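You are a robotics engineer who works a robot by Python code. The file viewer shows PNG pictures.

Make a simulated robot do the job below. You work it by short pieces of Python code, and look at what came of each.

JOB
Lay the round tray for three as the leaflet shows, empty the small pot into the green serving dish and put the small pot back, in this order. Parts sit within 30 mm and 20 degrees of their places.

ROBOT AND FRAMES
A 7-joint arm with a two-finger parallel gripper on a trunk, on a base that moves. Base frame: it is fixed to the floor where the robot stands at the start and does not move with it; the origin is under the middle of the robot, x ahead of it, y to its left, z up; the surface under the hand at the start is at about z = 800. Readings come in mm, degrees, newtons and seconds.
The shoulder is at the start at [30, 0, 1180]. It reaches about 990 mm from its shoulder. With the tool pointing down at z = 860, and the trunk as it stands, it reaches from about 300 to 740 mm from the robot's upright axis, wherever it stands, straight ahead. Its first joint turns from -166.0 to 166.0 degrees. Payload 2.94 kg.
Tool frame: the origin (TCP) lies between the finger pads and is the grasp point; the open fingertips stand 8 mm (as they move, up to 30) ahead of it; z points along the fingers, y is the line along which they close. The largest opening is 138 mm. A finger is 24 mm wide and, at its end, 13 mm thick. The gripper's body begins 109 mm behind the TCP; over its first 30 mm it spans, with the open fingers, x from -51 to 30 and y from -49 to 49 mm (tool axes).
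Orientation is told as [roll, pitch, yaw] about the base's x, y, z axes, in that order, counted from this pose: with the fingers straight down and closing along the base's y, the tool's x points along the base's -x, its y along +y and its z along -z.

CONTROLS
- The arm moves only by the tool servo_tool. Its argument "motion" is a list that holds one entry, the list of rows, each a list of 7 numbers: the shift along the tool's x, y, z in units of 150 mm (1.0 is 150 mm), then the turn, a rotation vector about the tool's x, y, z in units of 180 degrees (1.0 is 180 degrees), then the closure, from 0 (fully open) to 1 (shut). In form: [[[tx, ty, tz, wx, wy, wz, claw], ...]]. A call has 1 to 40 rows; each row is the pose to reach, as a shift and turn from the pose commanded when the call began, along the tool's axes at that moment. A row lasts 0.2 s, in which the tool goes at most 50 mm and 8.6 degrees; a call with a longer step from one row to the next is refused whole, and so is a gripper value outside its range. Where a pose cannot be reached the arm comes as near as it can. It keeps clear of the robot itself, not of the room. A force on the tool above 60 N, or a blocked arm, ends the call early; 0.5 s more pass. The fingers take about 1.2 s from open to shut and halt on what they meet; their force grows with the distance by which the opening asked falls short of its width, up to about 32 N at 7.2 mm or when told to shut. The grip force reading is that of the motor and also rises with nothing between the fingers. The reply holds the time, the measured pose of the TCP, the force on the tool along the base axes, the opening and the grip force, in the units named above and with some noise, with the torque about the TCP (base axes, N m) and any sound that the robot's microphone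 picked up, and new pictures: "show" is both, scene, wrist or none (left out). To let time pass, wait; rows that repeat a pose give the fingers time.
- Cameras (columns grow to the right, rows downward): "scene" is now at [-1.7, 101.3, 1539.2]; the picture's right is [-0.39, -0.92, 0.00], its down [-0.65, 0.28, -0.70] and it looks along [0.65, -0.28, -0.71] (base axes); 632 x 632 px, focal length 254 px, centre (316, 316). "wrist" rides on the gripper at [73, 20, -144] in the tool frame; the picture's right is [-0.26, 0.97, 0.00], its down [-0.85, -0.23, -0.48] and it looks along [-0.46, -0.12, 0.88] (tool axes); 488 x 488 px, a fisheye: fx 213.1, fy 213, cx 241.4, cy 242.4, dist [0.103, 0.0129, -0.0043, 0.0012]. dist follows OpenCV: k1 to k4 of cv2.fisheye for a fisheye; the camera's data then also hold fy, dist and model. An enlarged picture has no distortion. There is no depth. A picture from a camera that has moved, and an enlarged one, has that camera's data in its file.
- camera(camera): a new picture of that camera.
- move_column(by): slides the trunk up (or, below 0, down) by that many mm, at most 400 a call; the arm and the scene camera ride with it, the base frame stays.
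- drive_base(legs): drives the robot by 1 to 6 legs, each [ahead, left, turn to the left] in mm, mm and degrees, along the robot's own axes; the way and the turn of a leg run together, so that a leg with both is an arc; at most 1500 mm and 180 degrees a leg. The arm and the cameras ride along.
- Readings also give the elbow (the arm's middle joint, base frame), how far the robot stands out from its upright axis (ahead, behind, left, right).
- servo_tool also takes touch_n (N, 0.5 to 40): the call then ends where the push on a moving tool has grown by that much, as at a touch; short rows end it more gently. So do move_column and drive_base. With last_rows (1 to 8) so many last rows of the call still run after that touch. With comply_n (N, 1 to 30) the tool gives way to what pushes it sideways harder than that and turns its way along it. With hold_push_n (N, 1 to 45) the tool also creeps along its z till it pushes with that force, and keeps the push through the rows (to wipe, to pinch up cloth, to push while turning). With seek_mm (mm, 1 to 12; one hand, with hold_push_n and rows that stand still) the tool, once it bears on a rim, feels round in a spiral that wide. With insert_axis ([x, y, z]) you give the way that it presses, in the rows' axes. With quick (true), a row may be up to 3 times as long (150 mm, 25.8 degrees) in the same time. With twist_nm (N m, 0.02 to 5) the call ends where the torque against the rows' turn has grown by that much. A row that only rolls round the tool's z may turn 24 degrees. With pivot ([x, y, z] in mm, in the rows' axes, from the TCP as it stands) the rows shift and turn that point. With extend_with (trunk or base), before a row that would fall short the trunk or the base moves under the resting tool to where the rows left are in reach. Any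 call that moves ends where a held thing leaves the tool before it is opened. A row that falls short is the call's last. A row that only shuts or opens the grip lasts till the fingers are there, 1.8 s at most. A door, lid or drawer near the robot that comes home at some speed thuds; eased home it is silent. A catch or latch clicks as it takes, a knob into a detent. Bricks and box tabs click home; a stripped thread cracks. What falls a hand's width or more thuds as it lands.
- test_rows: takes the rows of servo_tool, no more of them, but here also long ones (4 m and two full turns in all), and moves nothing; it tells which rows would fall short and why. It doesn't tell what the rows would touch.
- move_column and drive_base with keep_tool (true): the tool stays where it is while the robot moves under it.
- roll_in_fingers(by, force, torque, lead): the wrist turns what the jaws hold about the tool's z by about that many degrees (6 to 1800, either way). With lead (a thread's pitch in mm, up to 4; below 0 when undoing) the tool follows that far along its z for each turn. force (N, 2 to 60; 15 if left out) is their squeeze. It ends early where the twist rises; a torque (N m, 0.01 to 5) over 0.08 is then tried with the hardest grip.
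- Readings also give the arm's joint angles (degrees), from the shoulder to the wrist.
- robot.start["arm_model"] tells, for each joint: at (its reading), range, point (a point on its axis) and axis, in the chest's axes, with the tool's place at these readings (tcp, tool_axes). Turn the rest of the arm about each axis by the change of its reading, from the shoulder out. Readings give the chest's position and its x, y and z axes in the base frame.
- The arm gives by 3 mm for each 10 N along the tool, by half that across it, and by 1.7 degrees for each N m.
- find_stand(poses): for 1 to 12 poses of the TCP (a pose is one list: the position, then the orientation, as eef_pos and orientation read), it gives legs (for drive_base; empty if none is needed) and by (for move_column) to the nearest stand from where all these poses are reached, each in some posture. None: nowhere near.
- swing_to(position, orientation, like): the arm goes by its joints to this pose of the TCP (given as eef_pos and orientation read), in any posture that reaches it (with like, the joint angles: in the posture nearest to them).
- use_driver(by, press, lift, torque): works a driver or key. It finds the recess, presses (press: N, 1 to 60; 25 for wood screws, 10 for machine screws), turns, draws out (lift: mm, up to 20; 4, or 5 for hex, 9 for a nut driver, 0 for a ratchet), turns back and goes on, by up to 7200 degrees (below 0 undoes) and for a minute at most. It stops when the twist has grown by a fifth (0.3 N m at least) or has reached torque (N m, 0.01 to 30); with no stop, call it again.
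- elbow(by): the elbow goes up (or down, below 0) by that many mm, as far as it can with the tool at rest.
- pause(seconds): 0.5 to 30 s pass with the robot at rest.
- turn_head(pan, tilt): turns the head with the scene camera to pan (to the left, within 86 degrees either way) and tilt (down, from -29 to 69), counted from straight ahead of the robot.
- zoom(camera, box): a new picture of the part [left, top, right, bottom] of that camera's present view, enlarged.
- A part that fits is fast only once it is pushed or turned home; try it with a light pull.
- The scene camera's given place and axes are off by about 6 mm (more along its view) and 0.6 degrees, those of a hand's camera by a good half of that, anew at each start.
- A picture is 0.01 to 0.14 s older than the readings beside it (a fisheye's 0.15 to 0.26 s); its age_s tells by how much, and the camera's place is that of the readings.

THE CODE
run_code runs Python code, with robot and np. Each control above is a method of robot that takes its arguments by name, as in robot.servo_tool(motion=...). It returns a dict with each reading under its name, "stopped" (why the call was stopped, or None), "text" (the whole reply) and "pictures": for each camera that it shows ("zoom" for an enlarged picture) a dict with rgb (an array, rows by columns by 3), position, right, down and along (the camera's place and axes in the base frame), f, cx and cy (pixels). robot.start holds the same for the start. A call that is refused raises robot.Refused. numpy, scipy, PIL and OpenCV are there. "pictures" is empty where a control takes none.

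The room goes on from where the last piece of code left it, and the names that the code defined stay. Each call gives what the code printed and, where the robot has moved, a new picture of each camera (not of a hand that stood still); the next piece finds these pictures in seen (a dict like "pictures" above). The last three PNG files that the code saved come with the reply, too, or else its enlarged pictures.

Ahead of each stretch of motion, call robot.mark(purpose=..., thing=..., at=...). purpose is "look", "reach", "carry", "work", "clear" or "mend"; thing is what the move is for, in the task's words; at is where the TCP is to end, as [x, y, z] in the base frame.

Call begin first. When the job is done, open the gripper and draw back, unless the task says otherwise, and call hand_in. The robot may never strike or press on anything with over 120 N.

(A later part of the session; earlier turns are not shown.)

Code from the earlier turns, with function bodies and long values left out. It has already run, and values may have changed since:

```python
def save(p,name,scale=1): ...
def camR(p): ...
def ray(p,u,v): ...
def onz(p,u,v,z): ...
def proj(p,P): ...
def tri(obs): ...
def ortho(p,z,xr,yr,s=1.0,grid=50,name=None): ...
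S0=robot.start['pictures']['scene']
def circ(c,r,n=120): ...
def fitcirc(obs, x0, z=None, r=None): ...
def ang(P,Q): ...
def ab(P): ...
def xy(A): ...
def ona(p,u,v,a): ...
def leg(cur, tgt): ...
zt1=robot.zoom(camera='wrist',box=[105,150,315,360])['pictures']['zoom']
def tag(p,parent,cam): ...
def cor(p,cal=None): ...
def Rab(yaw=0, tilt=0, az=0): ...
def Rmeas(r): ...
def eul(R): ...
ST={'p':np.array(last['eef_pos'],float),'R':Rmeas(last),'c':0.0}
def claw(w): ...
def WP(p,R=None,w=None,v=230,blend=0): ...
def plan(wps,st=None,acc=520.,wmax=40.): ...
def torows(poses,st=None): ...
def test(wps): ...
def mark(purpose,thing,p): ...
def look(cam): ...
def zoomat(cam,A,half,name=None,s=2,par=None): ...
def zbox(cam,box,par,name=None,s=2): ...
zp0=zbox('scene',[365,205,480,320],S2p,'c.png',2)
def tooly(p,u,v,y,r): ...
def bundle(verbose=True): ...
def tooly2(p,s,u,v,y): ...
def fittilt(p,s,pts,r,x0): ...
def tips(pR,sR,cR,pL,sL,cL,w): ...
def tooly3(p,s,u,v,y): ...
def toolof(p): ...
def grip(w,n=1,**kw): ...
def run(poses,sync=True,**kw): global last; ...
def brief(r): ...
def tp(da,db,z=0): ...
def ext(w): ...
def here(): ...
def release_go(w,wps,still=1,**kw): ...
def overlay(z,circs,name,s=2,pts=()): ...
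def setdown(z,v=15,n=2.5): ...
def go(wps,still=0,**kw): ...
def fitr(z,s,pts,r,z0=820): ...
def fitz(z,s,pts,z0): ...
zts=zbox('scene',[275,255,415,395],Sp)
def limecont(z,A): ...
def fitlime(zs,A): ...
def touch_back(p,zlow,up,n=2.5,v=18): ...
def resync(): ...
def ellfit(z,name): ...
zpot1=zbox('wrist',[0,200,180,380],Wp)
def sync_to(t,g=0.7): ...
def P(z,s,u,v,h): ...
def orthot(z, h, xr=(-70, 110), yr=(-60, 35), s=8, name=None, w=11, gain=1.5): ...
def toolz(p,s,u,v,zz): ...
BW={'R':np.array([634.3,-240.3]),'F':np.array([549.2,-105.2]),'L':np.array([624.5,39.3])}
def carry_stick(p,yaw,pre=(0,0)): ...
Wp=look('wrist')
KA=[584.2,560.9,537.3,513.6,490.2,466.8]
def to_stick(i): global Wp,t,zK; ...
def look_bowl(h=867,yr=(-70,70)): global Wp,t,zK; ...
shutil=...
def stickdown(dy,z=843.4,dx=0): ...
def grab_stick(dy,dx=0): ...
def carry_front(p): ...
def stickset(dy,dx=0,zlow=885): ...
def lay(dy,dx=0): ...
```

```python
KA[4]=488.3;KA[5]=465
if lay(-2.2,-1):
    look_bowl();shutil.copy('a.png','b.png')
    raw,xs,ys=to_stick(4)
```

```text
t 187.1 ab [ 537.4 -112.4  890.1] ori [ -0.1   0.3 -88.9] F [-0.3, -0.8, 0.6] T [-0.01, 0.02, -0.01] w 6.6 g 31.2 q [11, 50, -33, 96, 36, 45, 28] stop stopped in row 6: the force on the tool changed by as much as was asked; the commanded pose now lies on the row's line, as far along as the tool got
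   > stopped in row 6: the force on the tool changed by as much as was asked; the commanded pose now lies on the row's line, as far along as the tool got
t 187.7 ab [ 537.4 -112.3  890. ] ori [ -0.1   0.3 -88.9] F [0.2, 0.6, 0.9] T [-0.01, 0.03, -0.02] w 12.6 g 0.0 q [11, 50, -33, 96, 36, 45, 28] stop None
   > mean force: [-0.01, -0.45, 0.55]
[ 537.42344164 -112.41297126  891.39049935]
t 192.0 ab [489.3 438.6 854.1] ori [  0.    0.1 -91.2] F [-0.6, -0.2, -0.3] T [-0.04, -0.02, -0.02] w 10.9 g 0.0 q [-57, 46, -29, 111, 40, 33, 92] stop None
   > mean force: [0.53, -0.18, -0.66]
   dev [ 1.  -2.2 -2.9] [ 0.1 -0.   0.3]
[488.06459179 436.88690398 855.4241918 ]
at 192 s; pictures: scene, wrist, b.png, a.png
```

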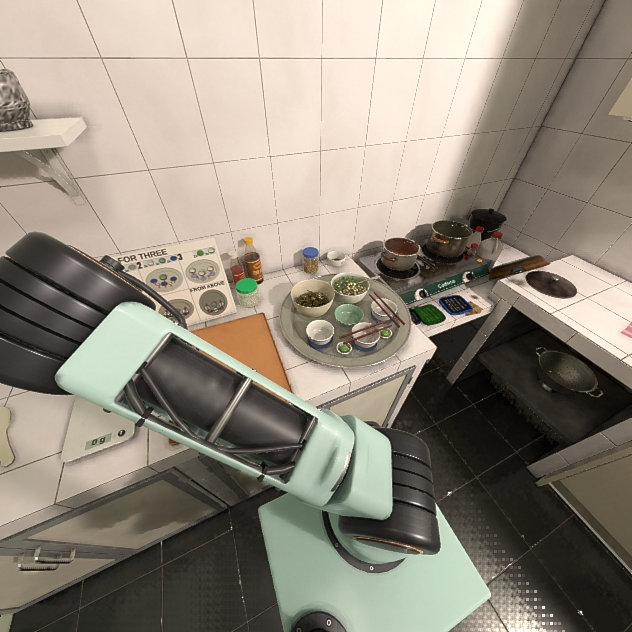

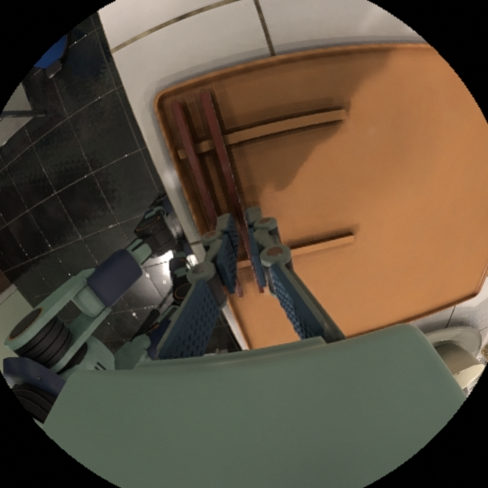

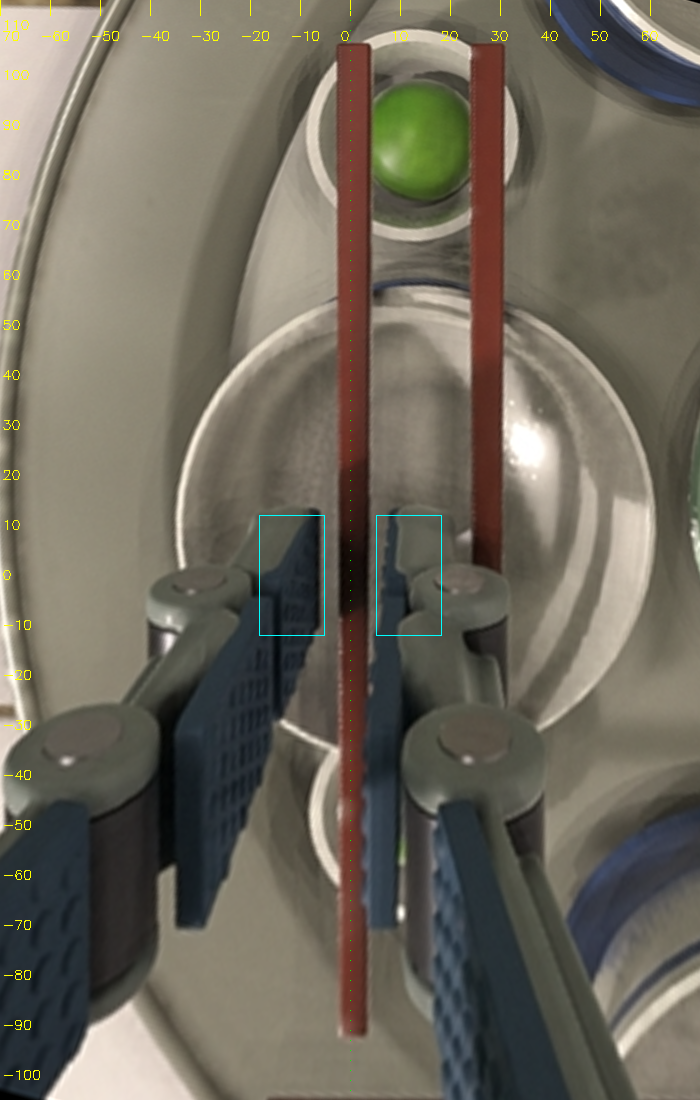

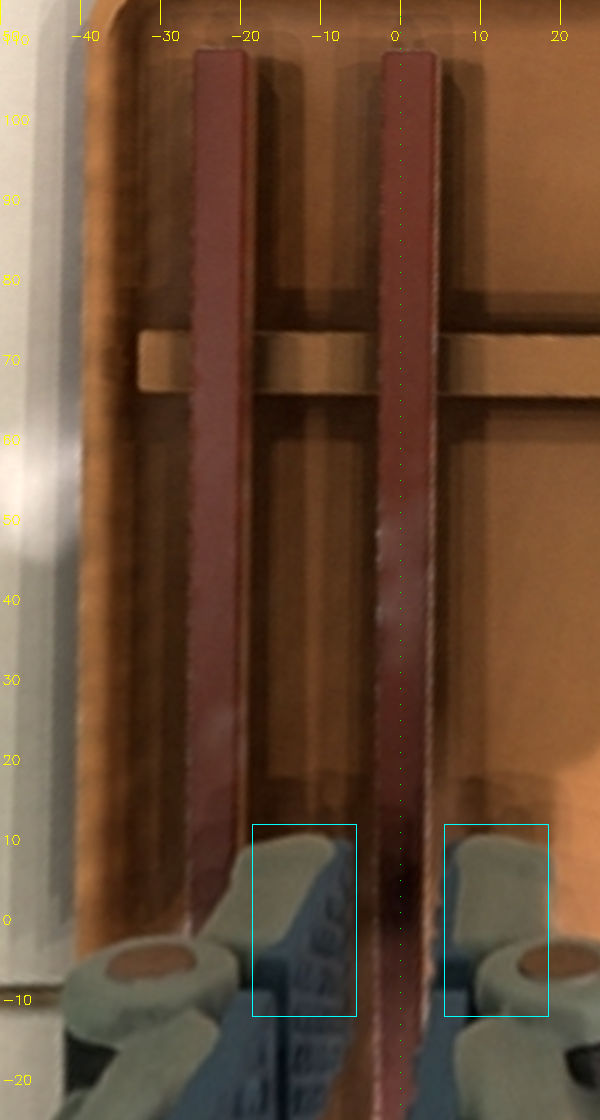

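```python
if grab_stick(-0.6,2.5):
    p=np.array([617.5,26.5]);r=carry_stick(p,1,pre=(-14,0))
    Wp=look('wrist');zK=zbox('wrist',[120,70,380,330],Wp,'b.png',2);t=ab(toolof(Wp)[0]);print(t)
    orthot(zK,867,xr=(-125,115),yr=(-70,70),s=5,name='a.png',w=10.5,gain=1)
```

```text
t 193.2 ab [488.9 442.  844.5] ori [  0.    0.1 -91.2] F [0.0, 0.0, -0.5] T [-0.02, -0.01, 0.01] w 10.9 g 0.0 q [-56, 48, -28, 110, 41, 32, 92] stop None
t 194.0 ab [487.  441.6 843.2] ori [  0.    0.1 -91.6] F [1.5, 0.7, -0.4] T [0.04, -0.04, 0.01] w 6.3 g 31.2 q [-56, 48, -28, 111, 41, 32, 92] stop None
   > mean force: [0.03, -0.3, 0.13]
   dev [-1.4 -0.6 -0.8] [ 0.  -0.  -0.3]
t 198.1 ab [616.2  27.1 894.8] ori [ 0.  -0.1  0.7] F [-0.1, -0.2, 0.2] T [0.0, -0.01, 0.01] w 6.3 g 31.6 q [8, 46, -14, 95, 15, 41, -29] stop None
   > mean force: [-0.21, -0.78, -0.29]
   dev [-1.3  0.6 -1.2] [-0.  -0.1 -0.3]
[616.99133841  27.61045404 893.4760564 ]
at 198 s; pictures: scene, wrist, b.png, a.png
```

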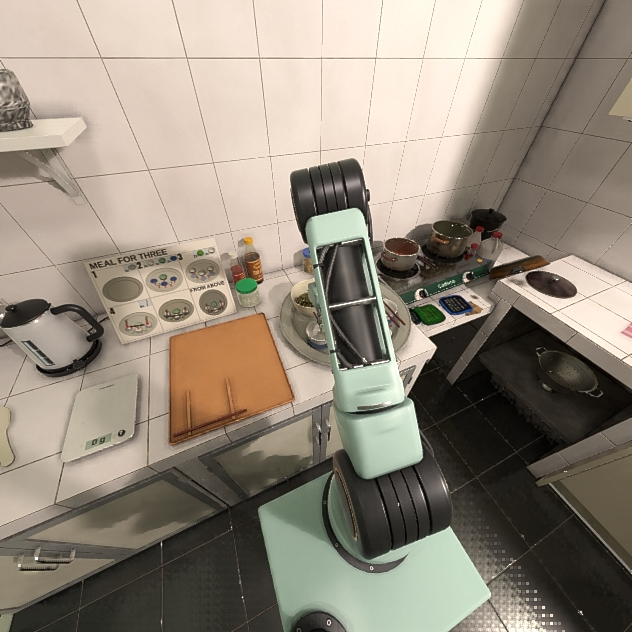

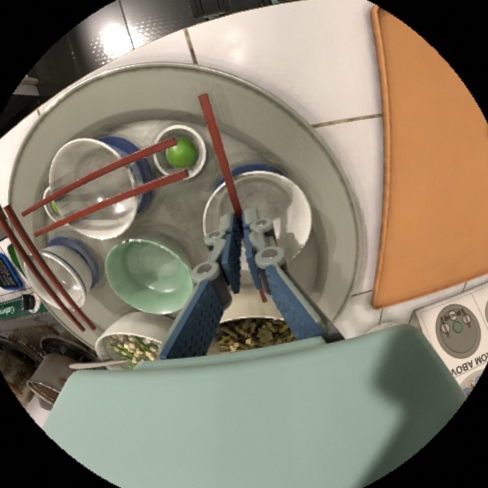

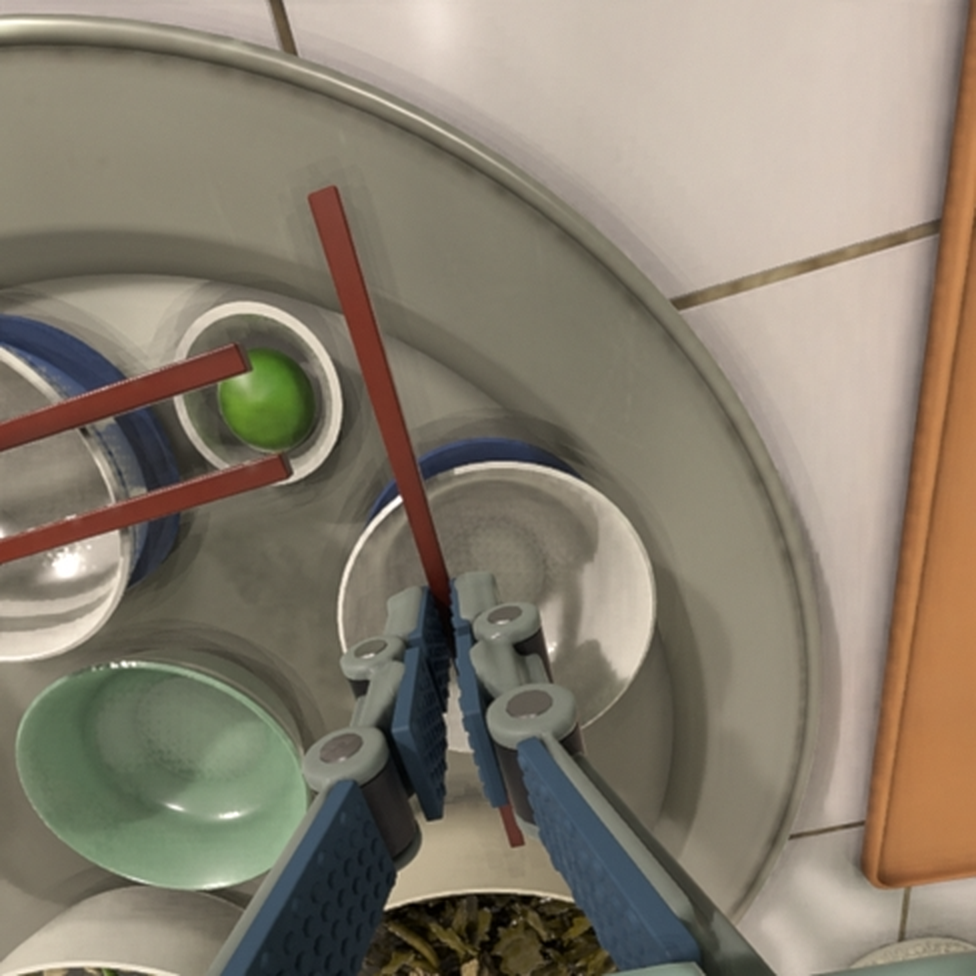

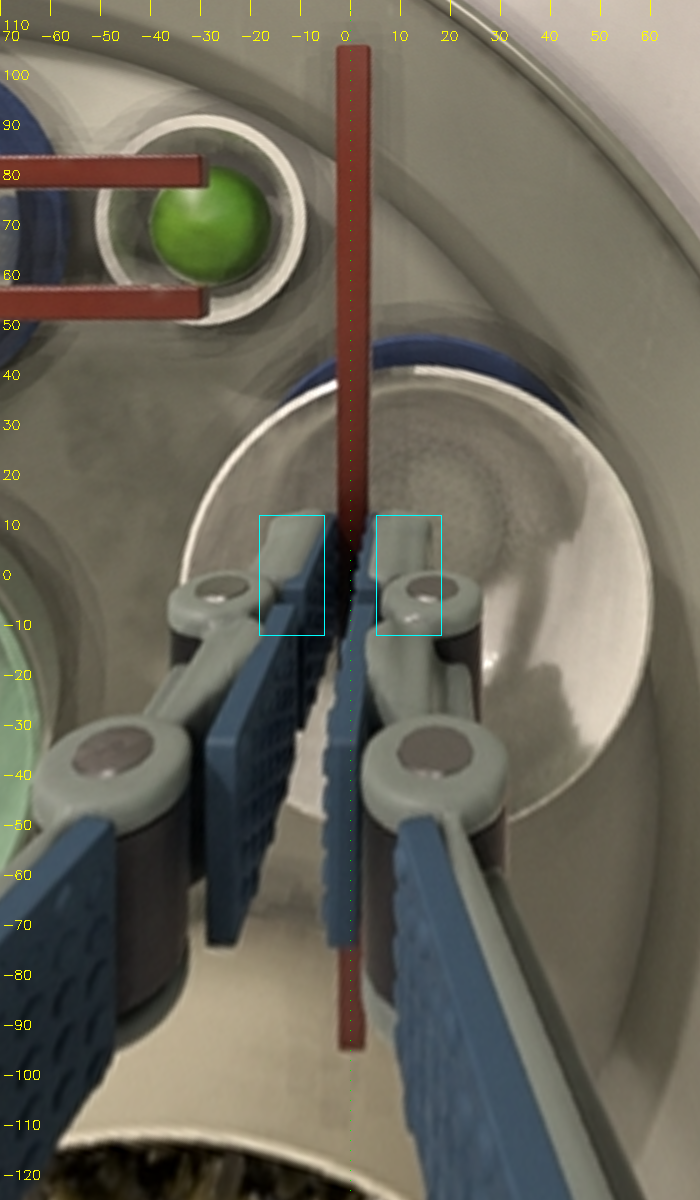

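```python
if lay(0.3,0):
    look_bowl();shutil.copy('a.png','b.png')
    raw,xs,ys=to_stick(5)
```

```text
t 199.8 ab [616.   27.  890.7] ori [ 0.  -0.1  0.7] F [0.1, -0.4, 0.6] T [0.0, 0.04, 0.0] w 6.3 g 31.9 q [8, 46, -14, 95, 15, 41, -29] stop stopped in row 6: the force on the tool changed by as much as was asked; the commanded pose now lies on the row's line, as far along as the tool got
   > stopped in row 6: the force on the tool changed by as much as was asked; the commanded pose now lies on the row's line, as far along as the tool got
t 200.3 ab [618.   26.8 889.1] ori [-0.1 -0.1  1. ] F [-0.2, -0.2, 0.4] T [0.02, -0.03, 0.03] w 12.8 g 0.1 q [8, 46, -13, 94, 15, 41, -30] stop None
   > mean force: [0.3, 0.03, 0.1]
   dev [ 2.  -0.1 -1.6] [-0.1 -0.   0.1]
[617.7935559   26.34626319 890.16238272]
t 204.6 ab [466.1 441.1 859.3] ori [  0.1  -0.1 -91.2] F [-0.1, -0.7, -0.1] T [-0.01, 0.01, 0.01] w 10.8 g 0.0 q [-60, 45, -30, 115, 42, 32, 92] stop None
   > mean force: [0.12, -0.04, -0.06]
   dev [ 1.1 -0.4  2.3] [-0.1 -0.1  0.3]
[465.53235092 442.14520094 860.56753194]
at 205 s; pictures: scene, wrist, b.png, a.png
```

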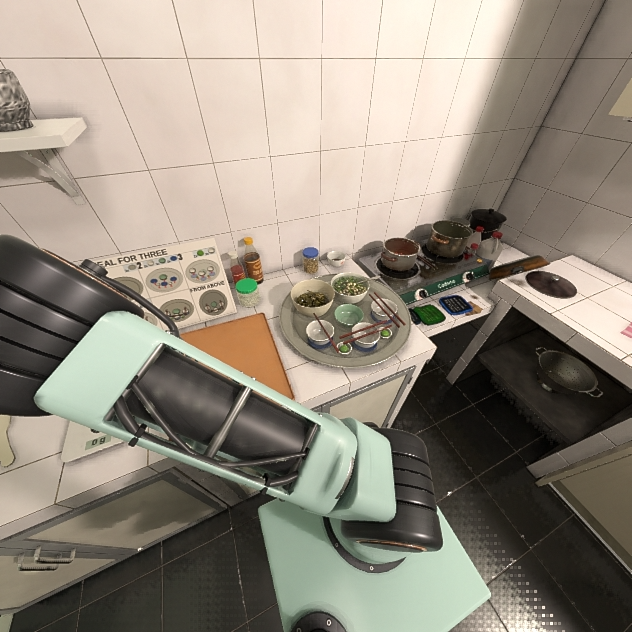

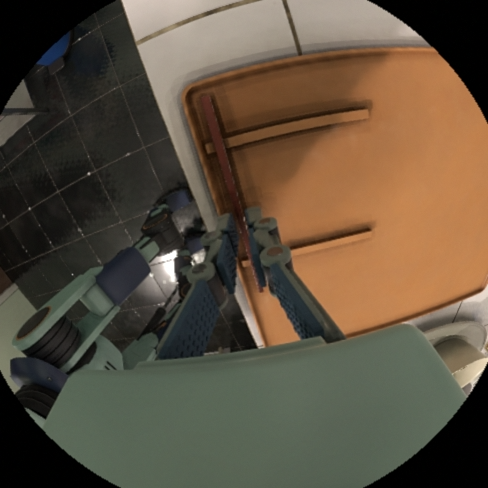

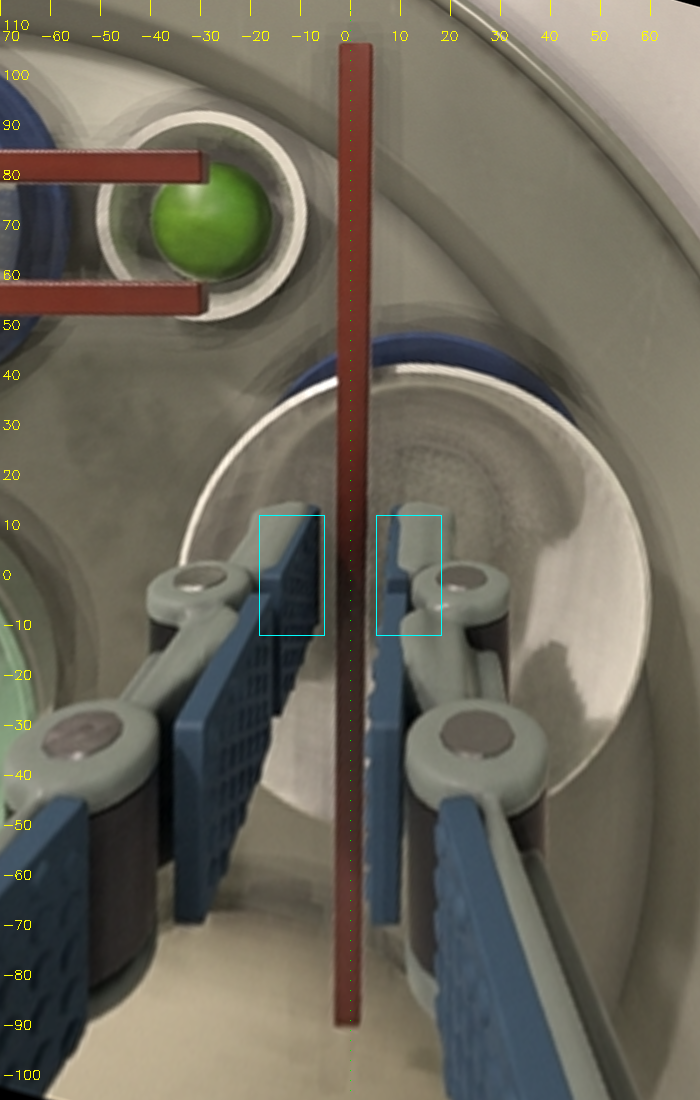

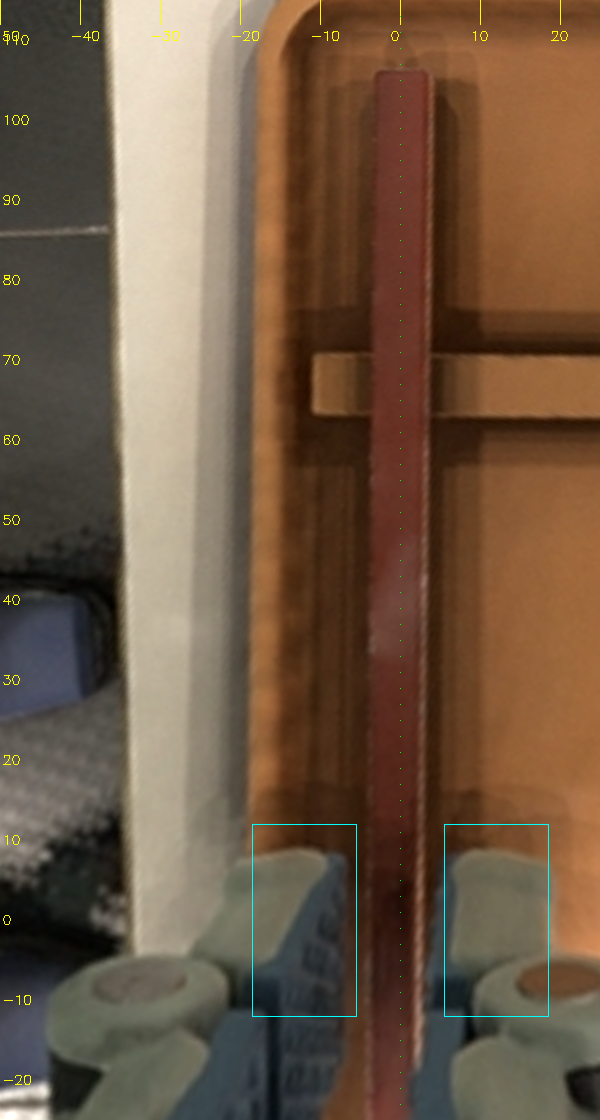

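```python
r=stickdown(-1.4,z=844.8)
if r['eef_pos'][2]<846.5:
    r=grip(0)
    if 4.5<r['width']<7.5:
        p=np.array([617.5,52.5]);r=carry_stick(p,1,pre=(-8,0));look_bowl()
```

```text
t 205.9 ab [466.3 440.1 843. ] ori [  0.1  -0.1 -91.2] F [-0.1, -0.4, 0.0] T [0.01, 0.0, 0.02] w 10.8 g 0.0 q [-59, 46, -28, 115, 43, 30, 91] stop None
   dev [ 2.2 -1.2 -0.5] [-0.1 -0.   0.2]
t 206.7 ab [466.3 440.  842.8] ori [  0.   -0.2 -91.4] F [-0.2, 0.0, 0.8] T [-0.03, 0.03, 0.0] w 6.3 g 31.0 q [-59, 46, -28, 115, 43, 30, 91] stop None
   > mean force: [0.04, -0.14, -0.04]
   dev [ 1.4 -0.9 -0.5] [-0.1  0.1 -0.1]
t 210.8 ab [614.4  54.5 895.4] ori [-0.2 -0.1  0.8] F [0.1, -0.7, -0.5] T [0.0, 0.01, 0.02] w 6.3 g 31.5 q [4, 45, -14, 97, 15, 40, -27] stop None
   > mean force: [0.35, 0.15, -0.23]
   dev [-3.1  2.  -0.6] [-0.2 -0.  -0.2]
[614.33432392  52.21040208 894.99449076]
at 211 s; pictures: scene, wrist, a.png
```

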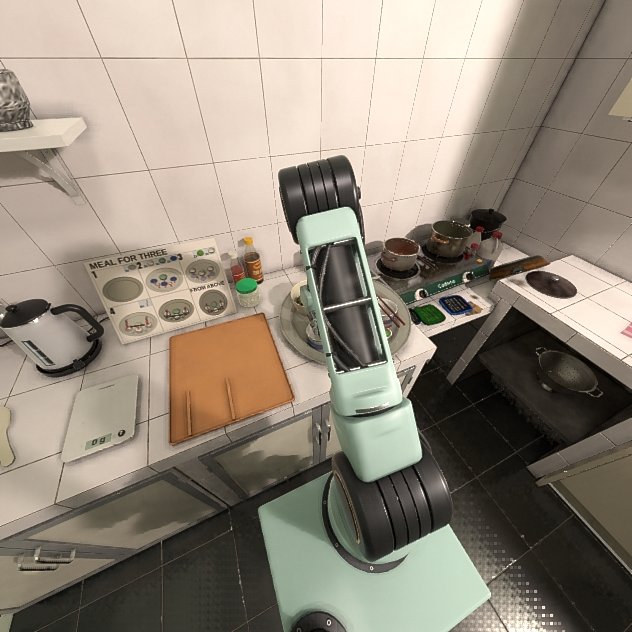

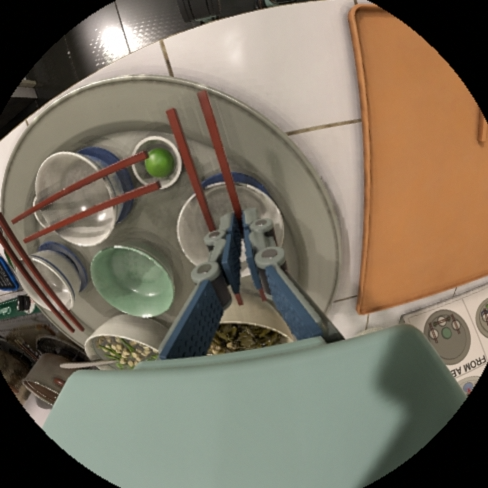

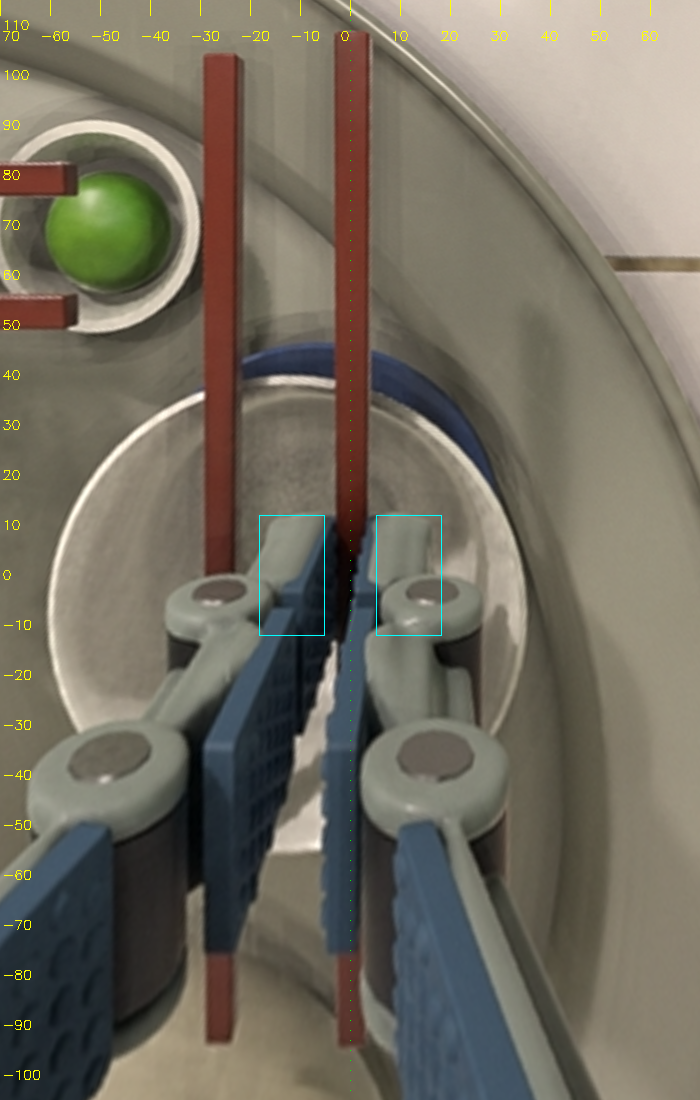

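```python
ok=lay(-0.5,-3);print(ok)
look_bowl()
save(zp0,'b.png',2);save(zpot1,'c.png',2.4)
```

```text
t 212.2 ab [619.   53.8 890. ] ori [-0.2 -0.1  0.8] F [0.5, 0.3, 0.9] T [-0.01, -0.01, 0.0] w 6.3 g 31.4 q [4, 46, -14, 96, 15, 40, -26] stop stopped in row 5: the force on the tool changed by as much as was asked; the commanded pose now lies on the row's line, as far along as the tool got
   > stopped in row 5: the force on the tool changed by as much as was asked; the commanded pose now lies on the row's line, as far along as the tool got
t 213.2 ab [619.3  53.8 890.1] ori [0.2 0.2 0.8] F [0.1, 0.1, 0.8] T [0.02, 0.01, 0.0] w 13.0 g 0.0 q [5, 46, -13, 95, 15, 41, -27] stop None
   > mean force: [-0.04, 0.28, 0.24]
True
[619.2412799   53.43285528 890.69498593]
at 213 s; pictures: scene, wrist, a.png, b.png, c.png
```

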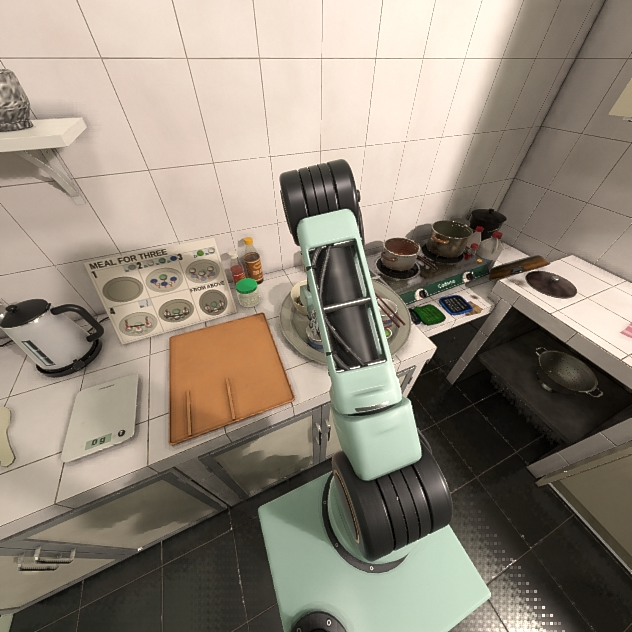

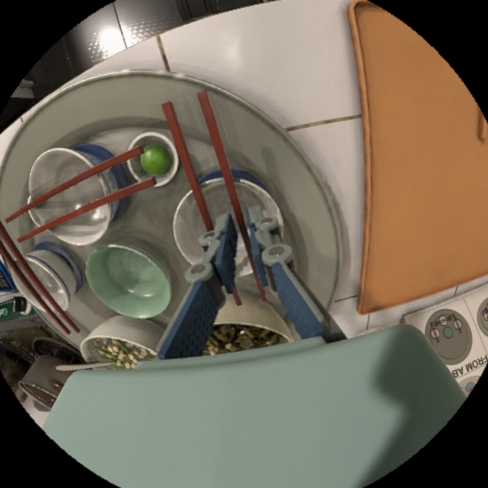

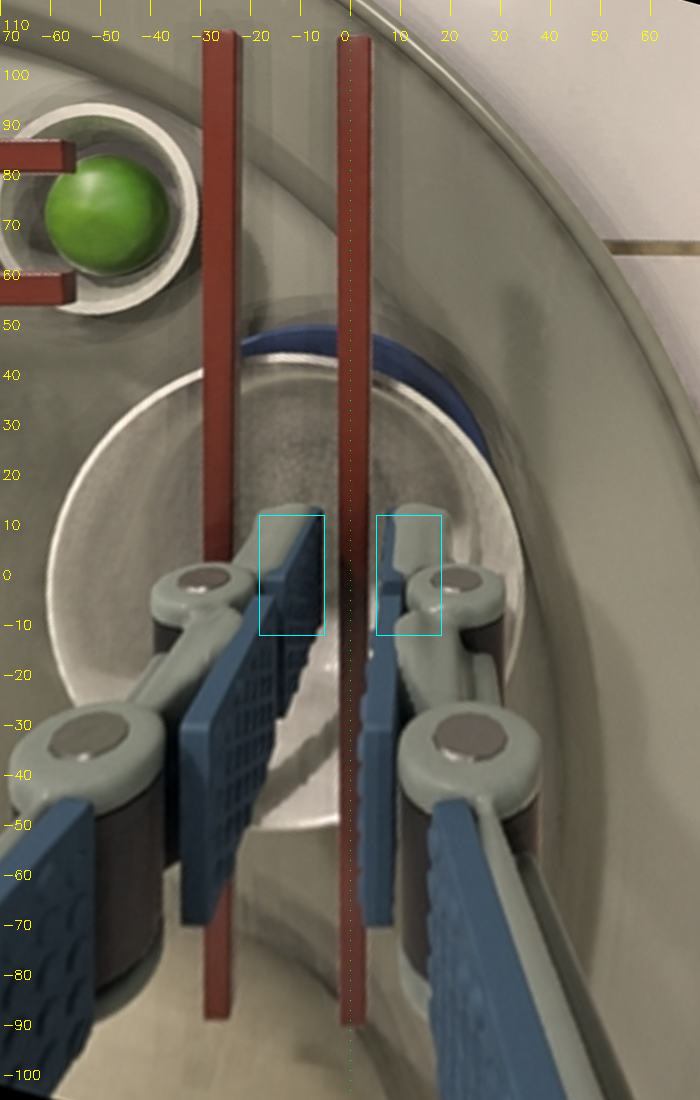

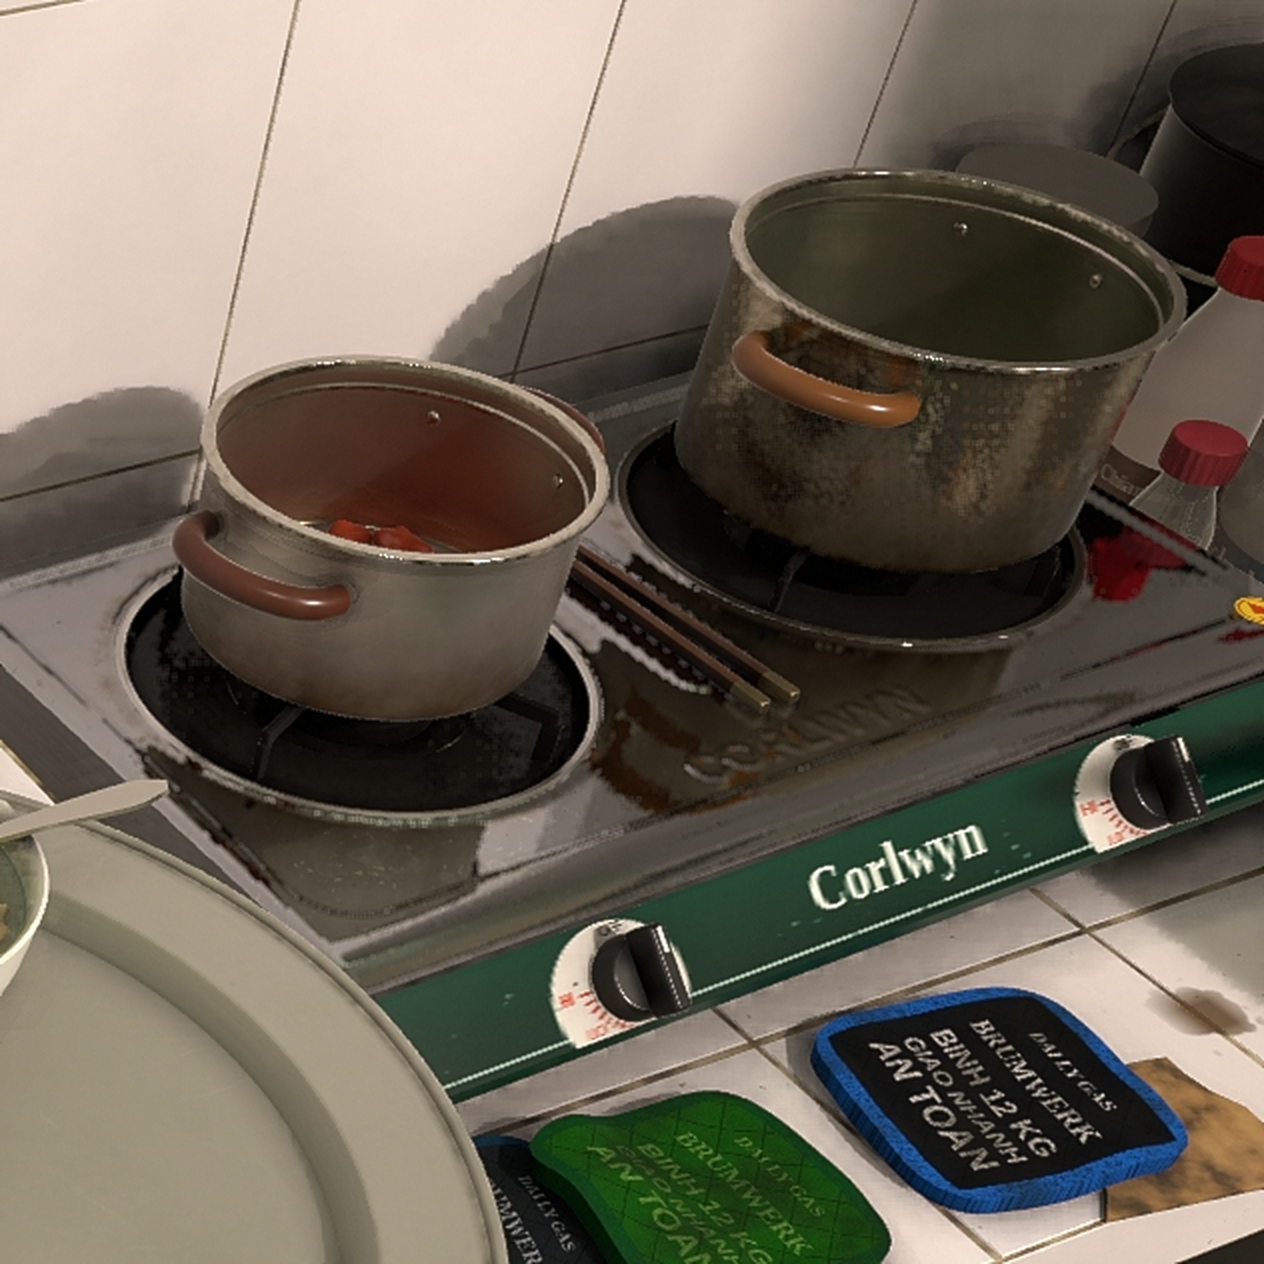

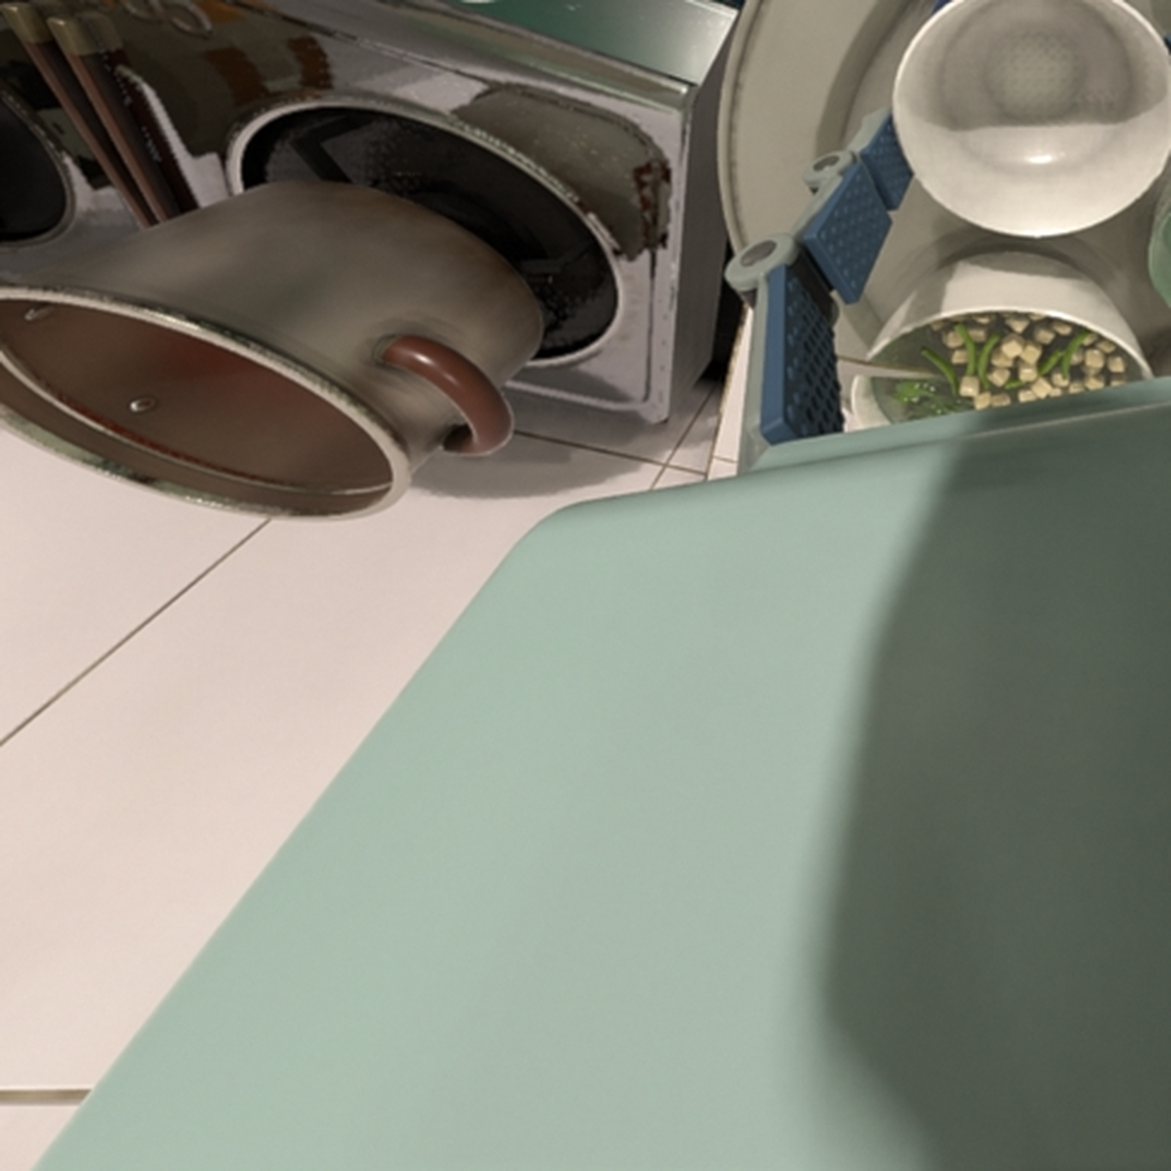

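```python
def T2(*obs):
    X,e=tri([(cor(p),u/s,v/s) for p,s,u,v in obs]);return ab(X).round(1),np.round(e,1)
f,e=fitcirc([(cor(zp0),2,[(199,440),(610,485),(360,356),(450,565),(270,370),(540,390),(300,533)]),(cor(zpot1),2.4,[(411,470),(315,520),(10,283),(200,320),(340,392),(130,480)])],np.r_[xy([880,-520,900]),85]);print('rim',ab(f[:3]),f[3],e)
print('rivets',T2((zp0,2,433,417),(zpot1,2.4,142,404)),T2((zp0,2,558,481),(zpot1,2.4,37,312)))
print('near handle roots',T2((zp0,2,342,598),(zpot1,2.4,395,352)),T2((zp0,2,210,524),(zpot1,2.4,455,440)))
print('stove corner',T2((zp0,2,335,950),(zpot1,2.4,690,88)))
print('cooking sticks',T2((zp0,2,757,700),(zpot1,2.4,68,15)))
f2,e=fitcirc([(cor(zp0),2,[(113,655),(604,700),(400,826),(200,772)]),(cor(zpot1),2.4,[(225,160),(340,95),(627,300),(550,368),(500,145)])],np.r_[xy([880,-520,780]),110]);print('burner',ab(f2[:3]),f2[3],e)
for z in (790,800,810,820): print('base',z,fitz(zp0,2,[(181,600),(230,668),(300,706),(400,720),(500,697),(538,662)],z),fitz(zpot1,2.4,[(300,181),(400,197),(480,237),(530,290),(543,325)],z))
print('spoon tip',T2((zp0,2,167,788),(zts,2,950,196),(zt1,2.5,310,878)))
for z in (900,920,940): print('big pot',fitz(zp0,2,[(730,240),(1187,300),(880,168),(1020,372)],z))
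```

```text
rim [ 944.88699796 -543.72192441  890.        ] 91.3 2.07
rivets (array([ 999.6, -607.7,  866.3]), array([0.1, 0.1])) (array([ 928.7, -624.2,  866.8]), array([0.6, 0.6]))
near handle roots (array([ 881.7, -468.2,  871.9]), array([0.4, 0.4])) (array([ 953.1, -448.9,  872.6]), array([0.6, 0.6]))
stove corner (array([ 726. , -377.8,  815.9]), array([10.7, 10.7]))
cooking sticks (array([ 823.9, -680.4,  792.4]), array([5., 5.]))
burner [ 919.85238457 -526.42804884  790.7       ] 112.0 0.92
base 790 [ 962.8 -559.7  790.    83.7] [ 963.5 -555.6  790.    84.7]
base 800 [ 951.  -548.4  800.    82.6] [ 946.9 -543.6  800.    81.2]
base 810 [ 939.3 -537.   810.    81.5] [ 930.4 -531.6  810.    77.6]
base 820 [ 927.5 -525.7  820.    80.4] [ 913.8 -519.6  820.    74.1]
spoon tip (array([ 765.1, -296.3,  901.9]), array([0.5, 0.1, 0.5]))
big pot [ 972.4 -885.9  900.   104.7]
big pot [ 944.6 -849.1  920.   101.4]
big pot [ 916.7 -812.2  940.    98.1]
at 213 s; pictures: none, as the robot has not moved
```

```python
Sp=look('scene');zr=zbox('scene',[400,250,632,482],Sp,'a.png',2);zr2=zbox('scene',[400,400,632,632],Sp,'b.png',1.6)
save(S0,'c.png',2)
```

```text
at 213 s; pictures: a.png, b.png, c.png
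```

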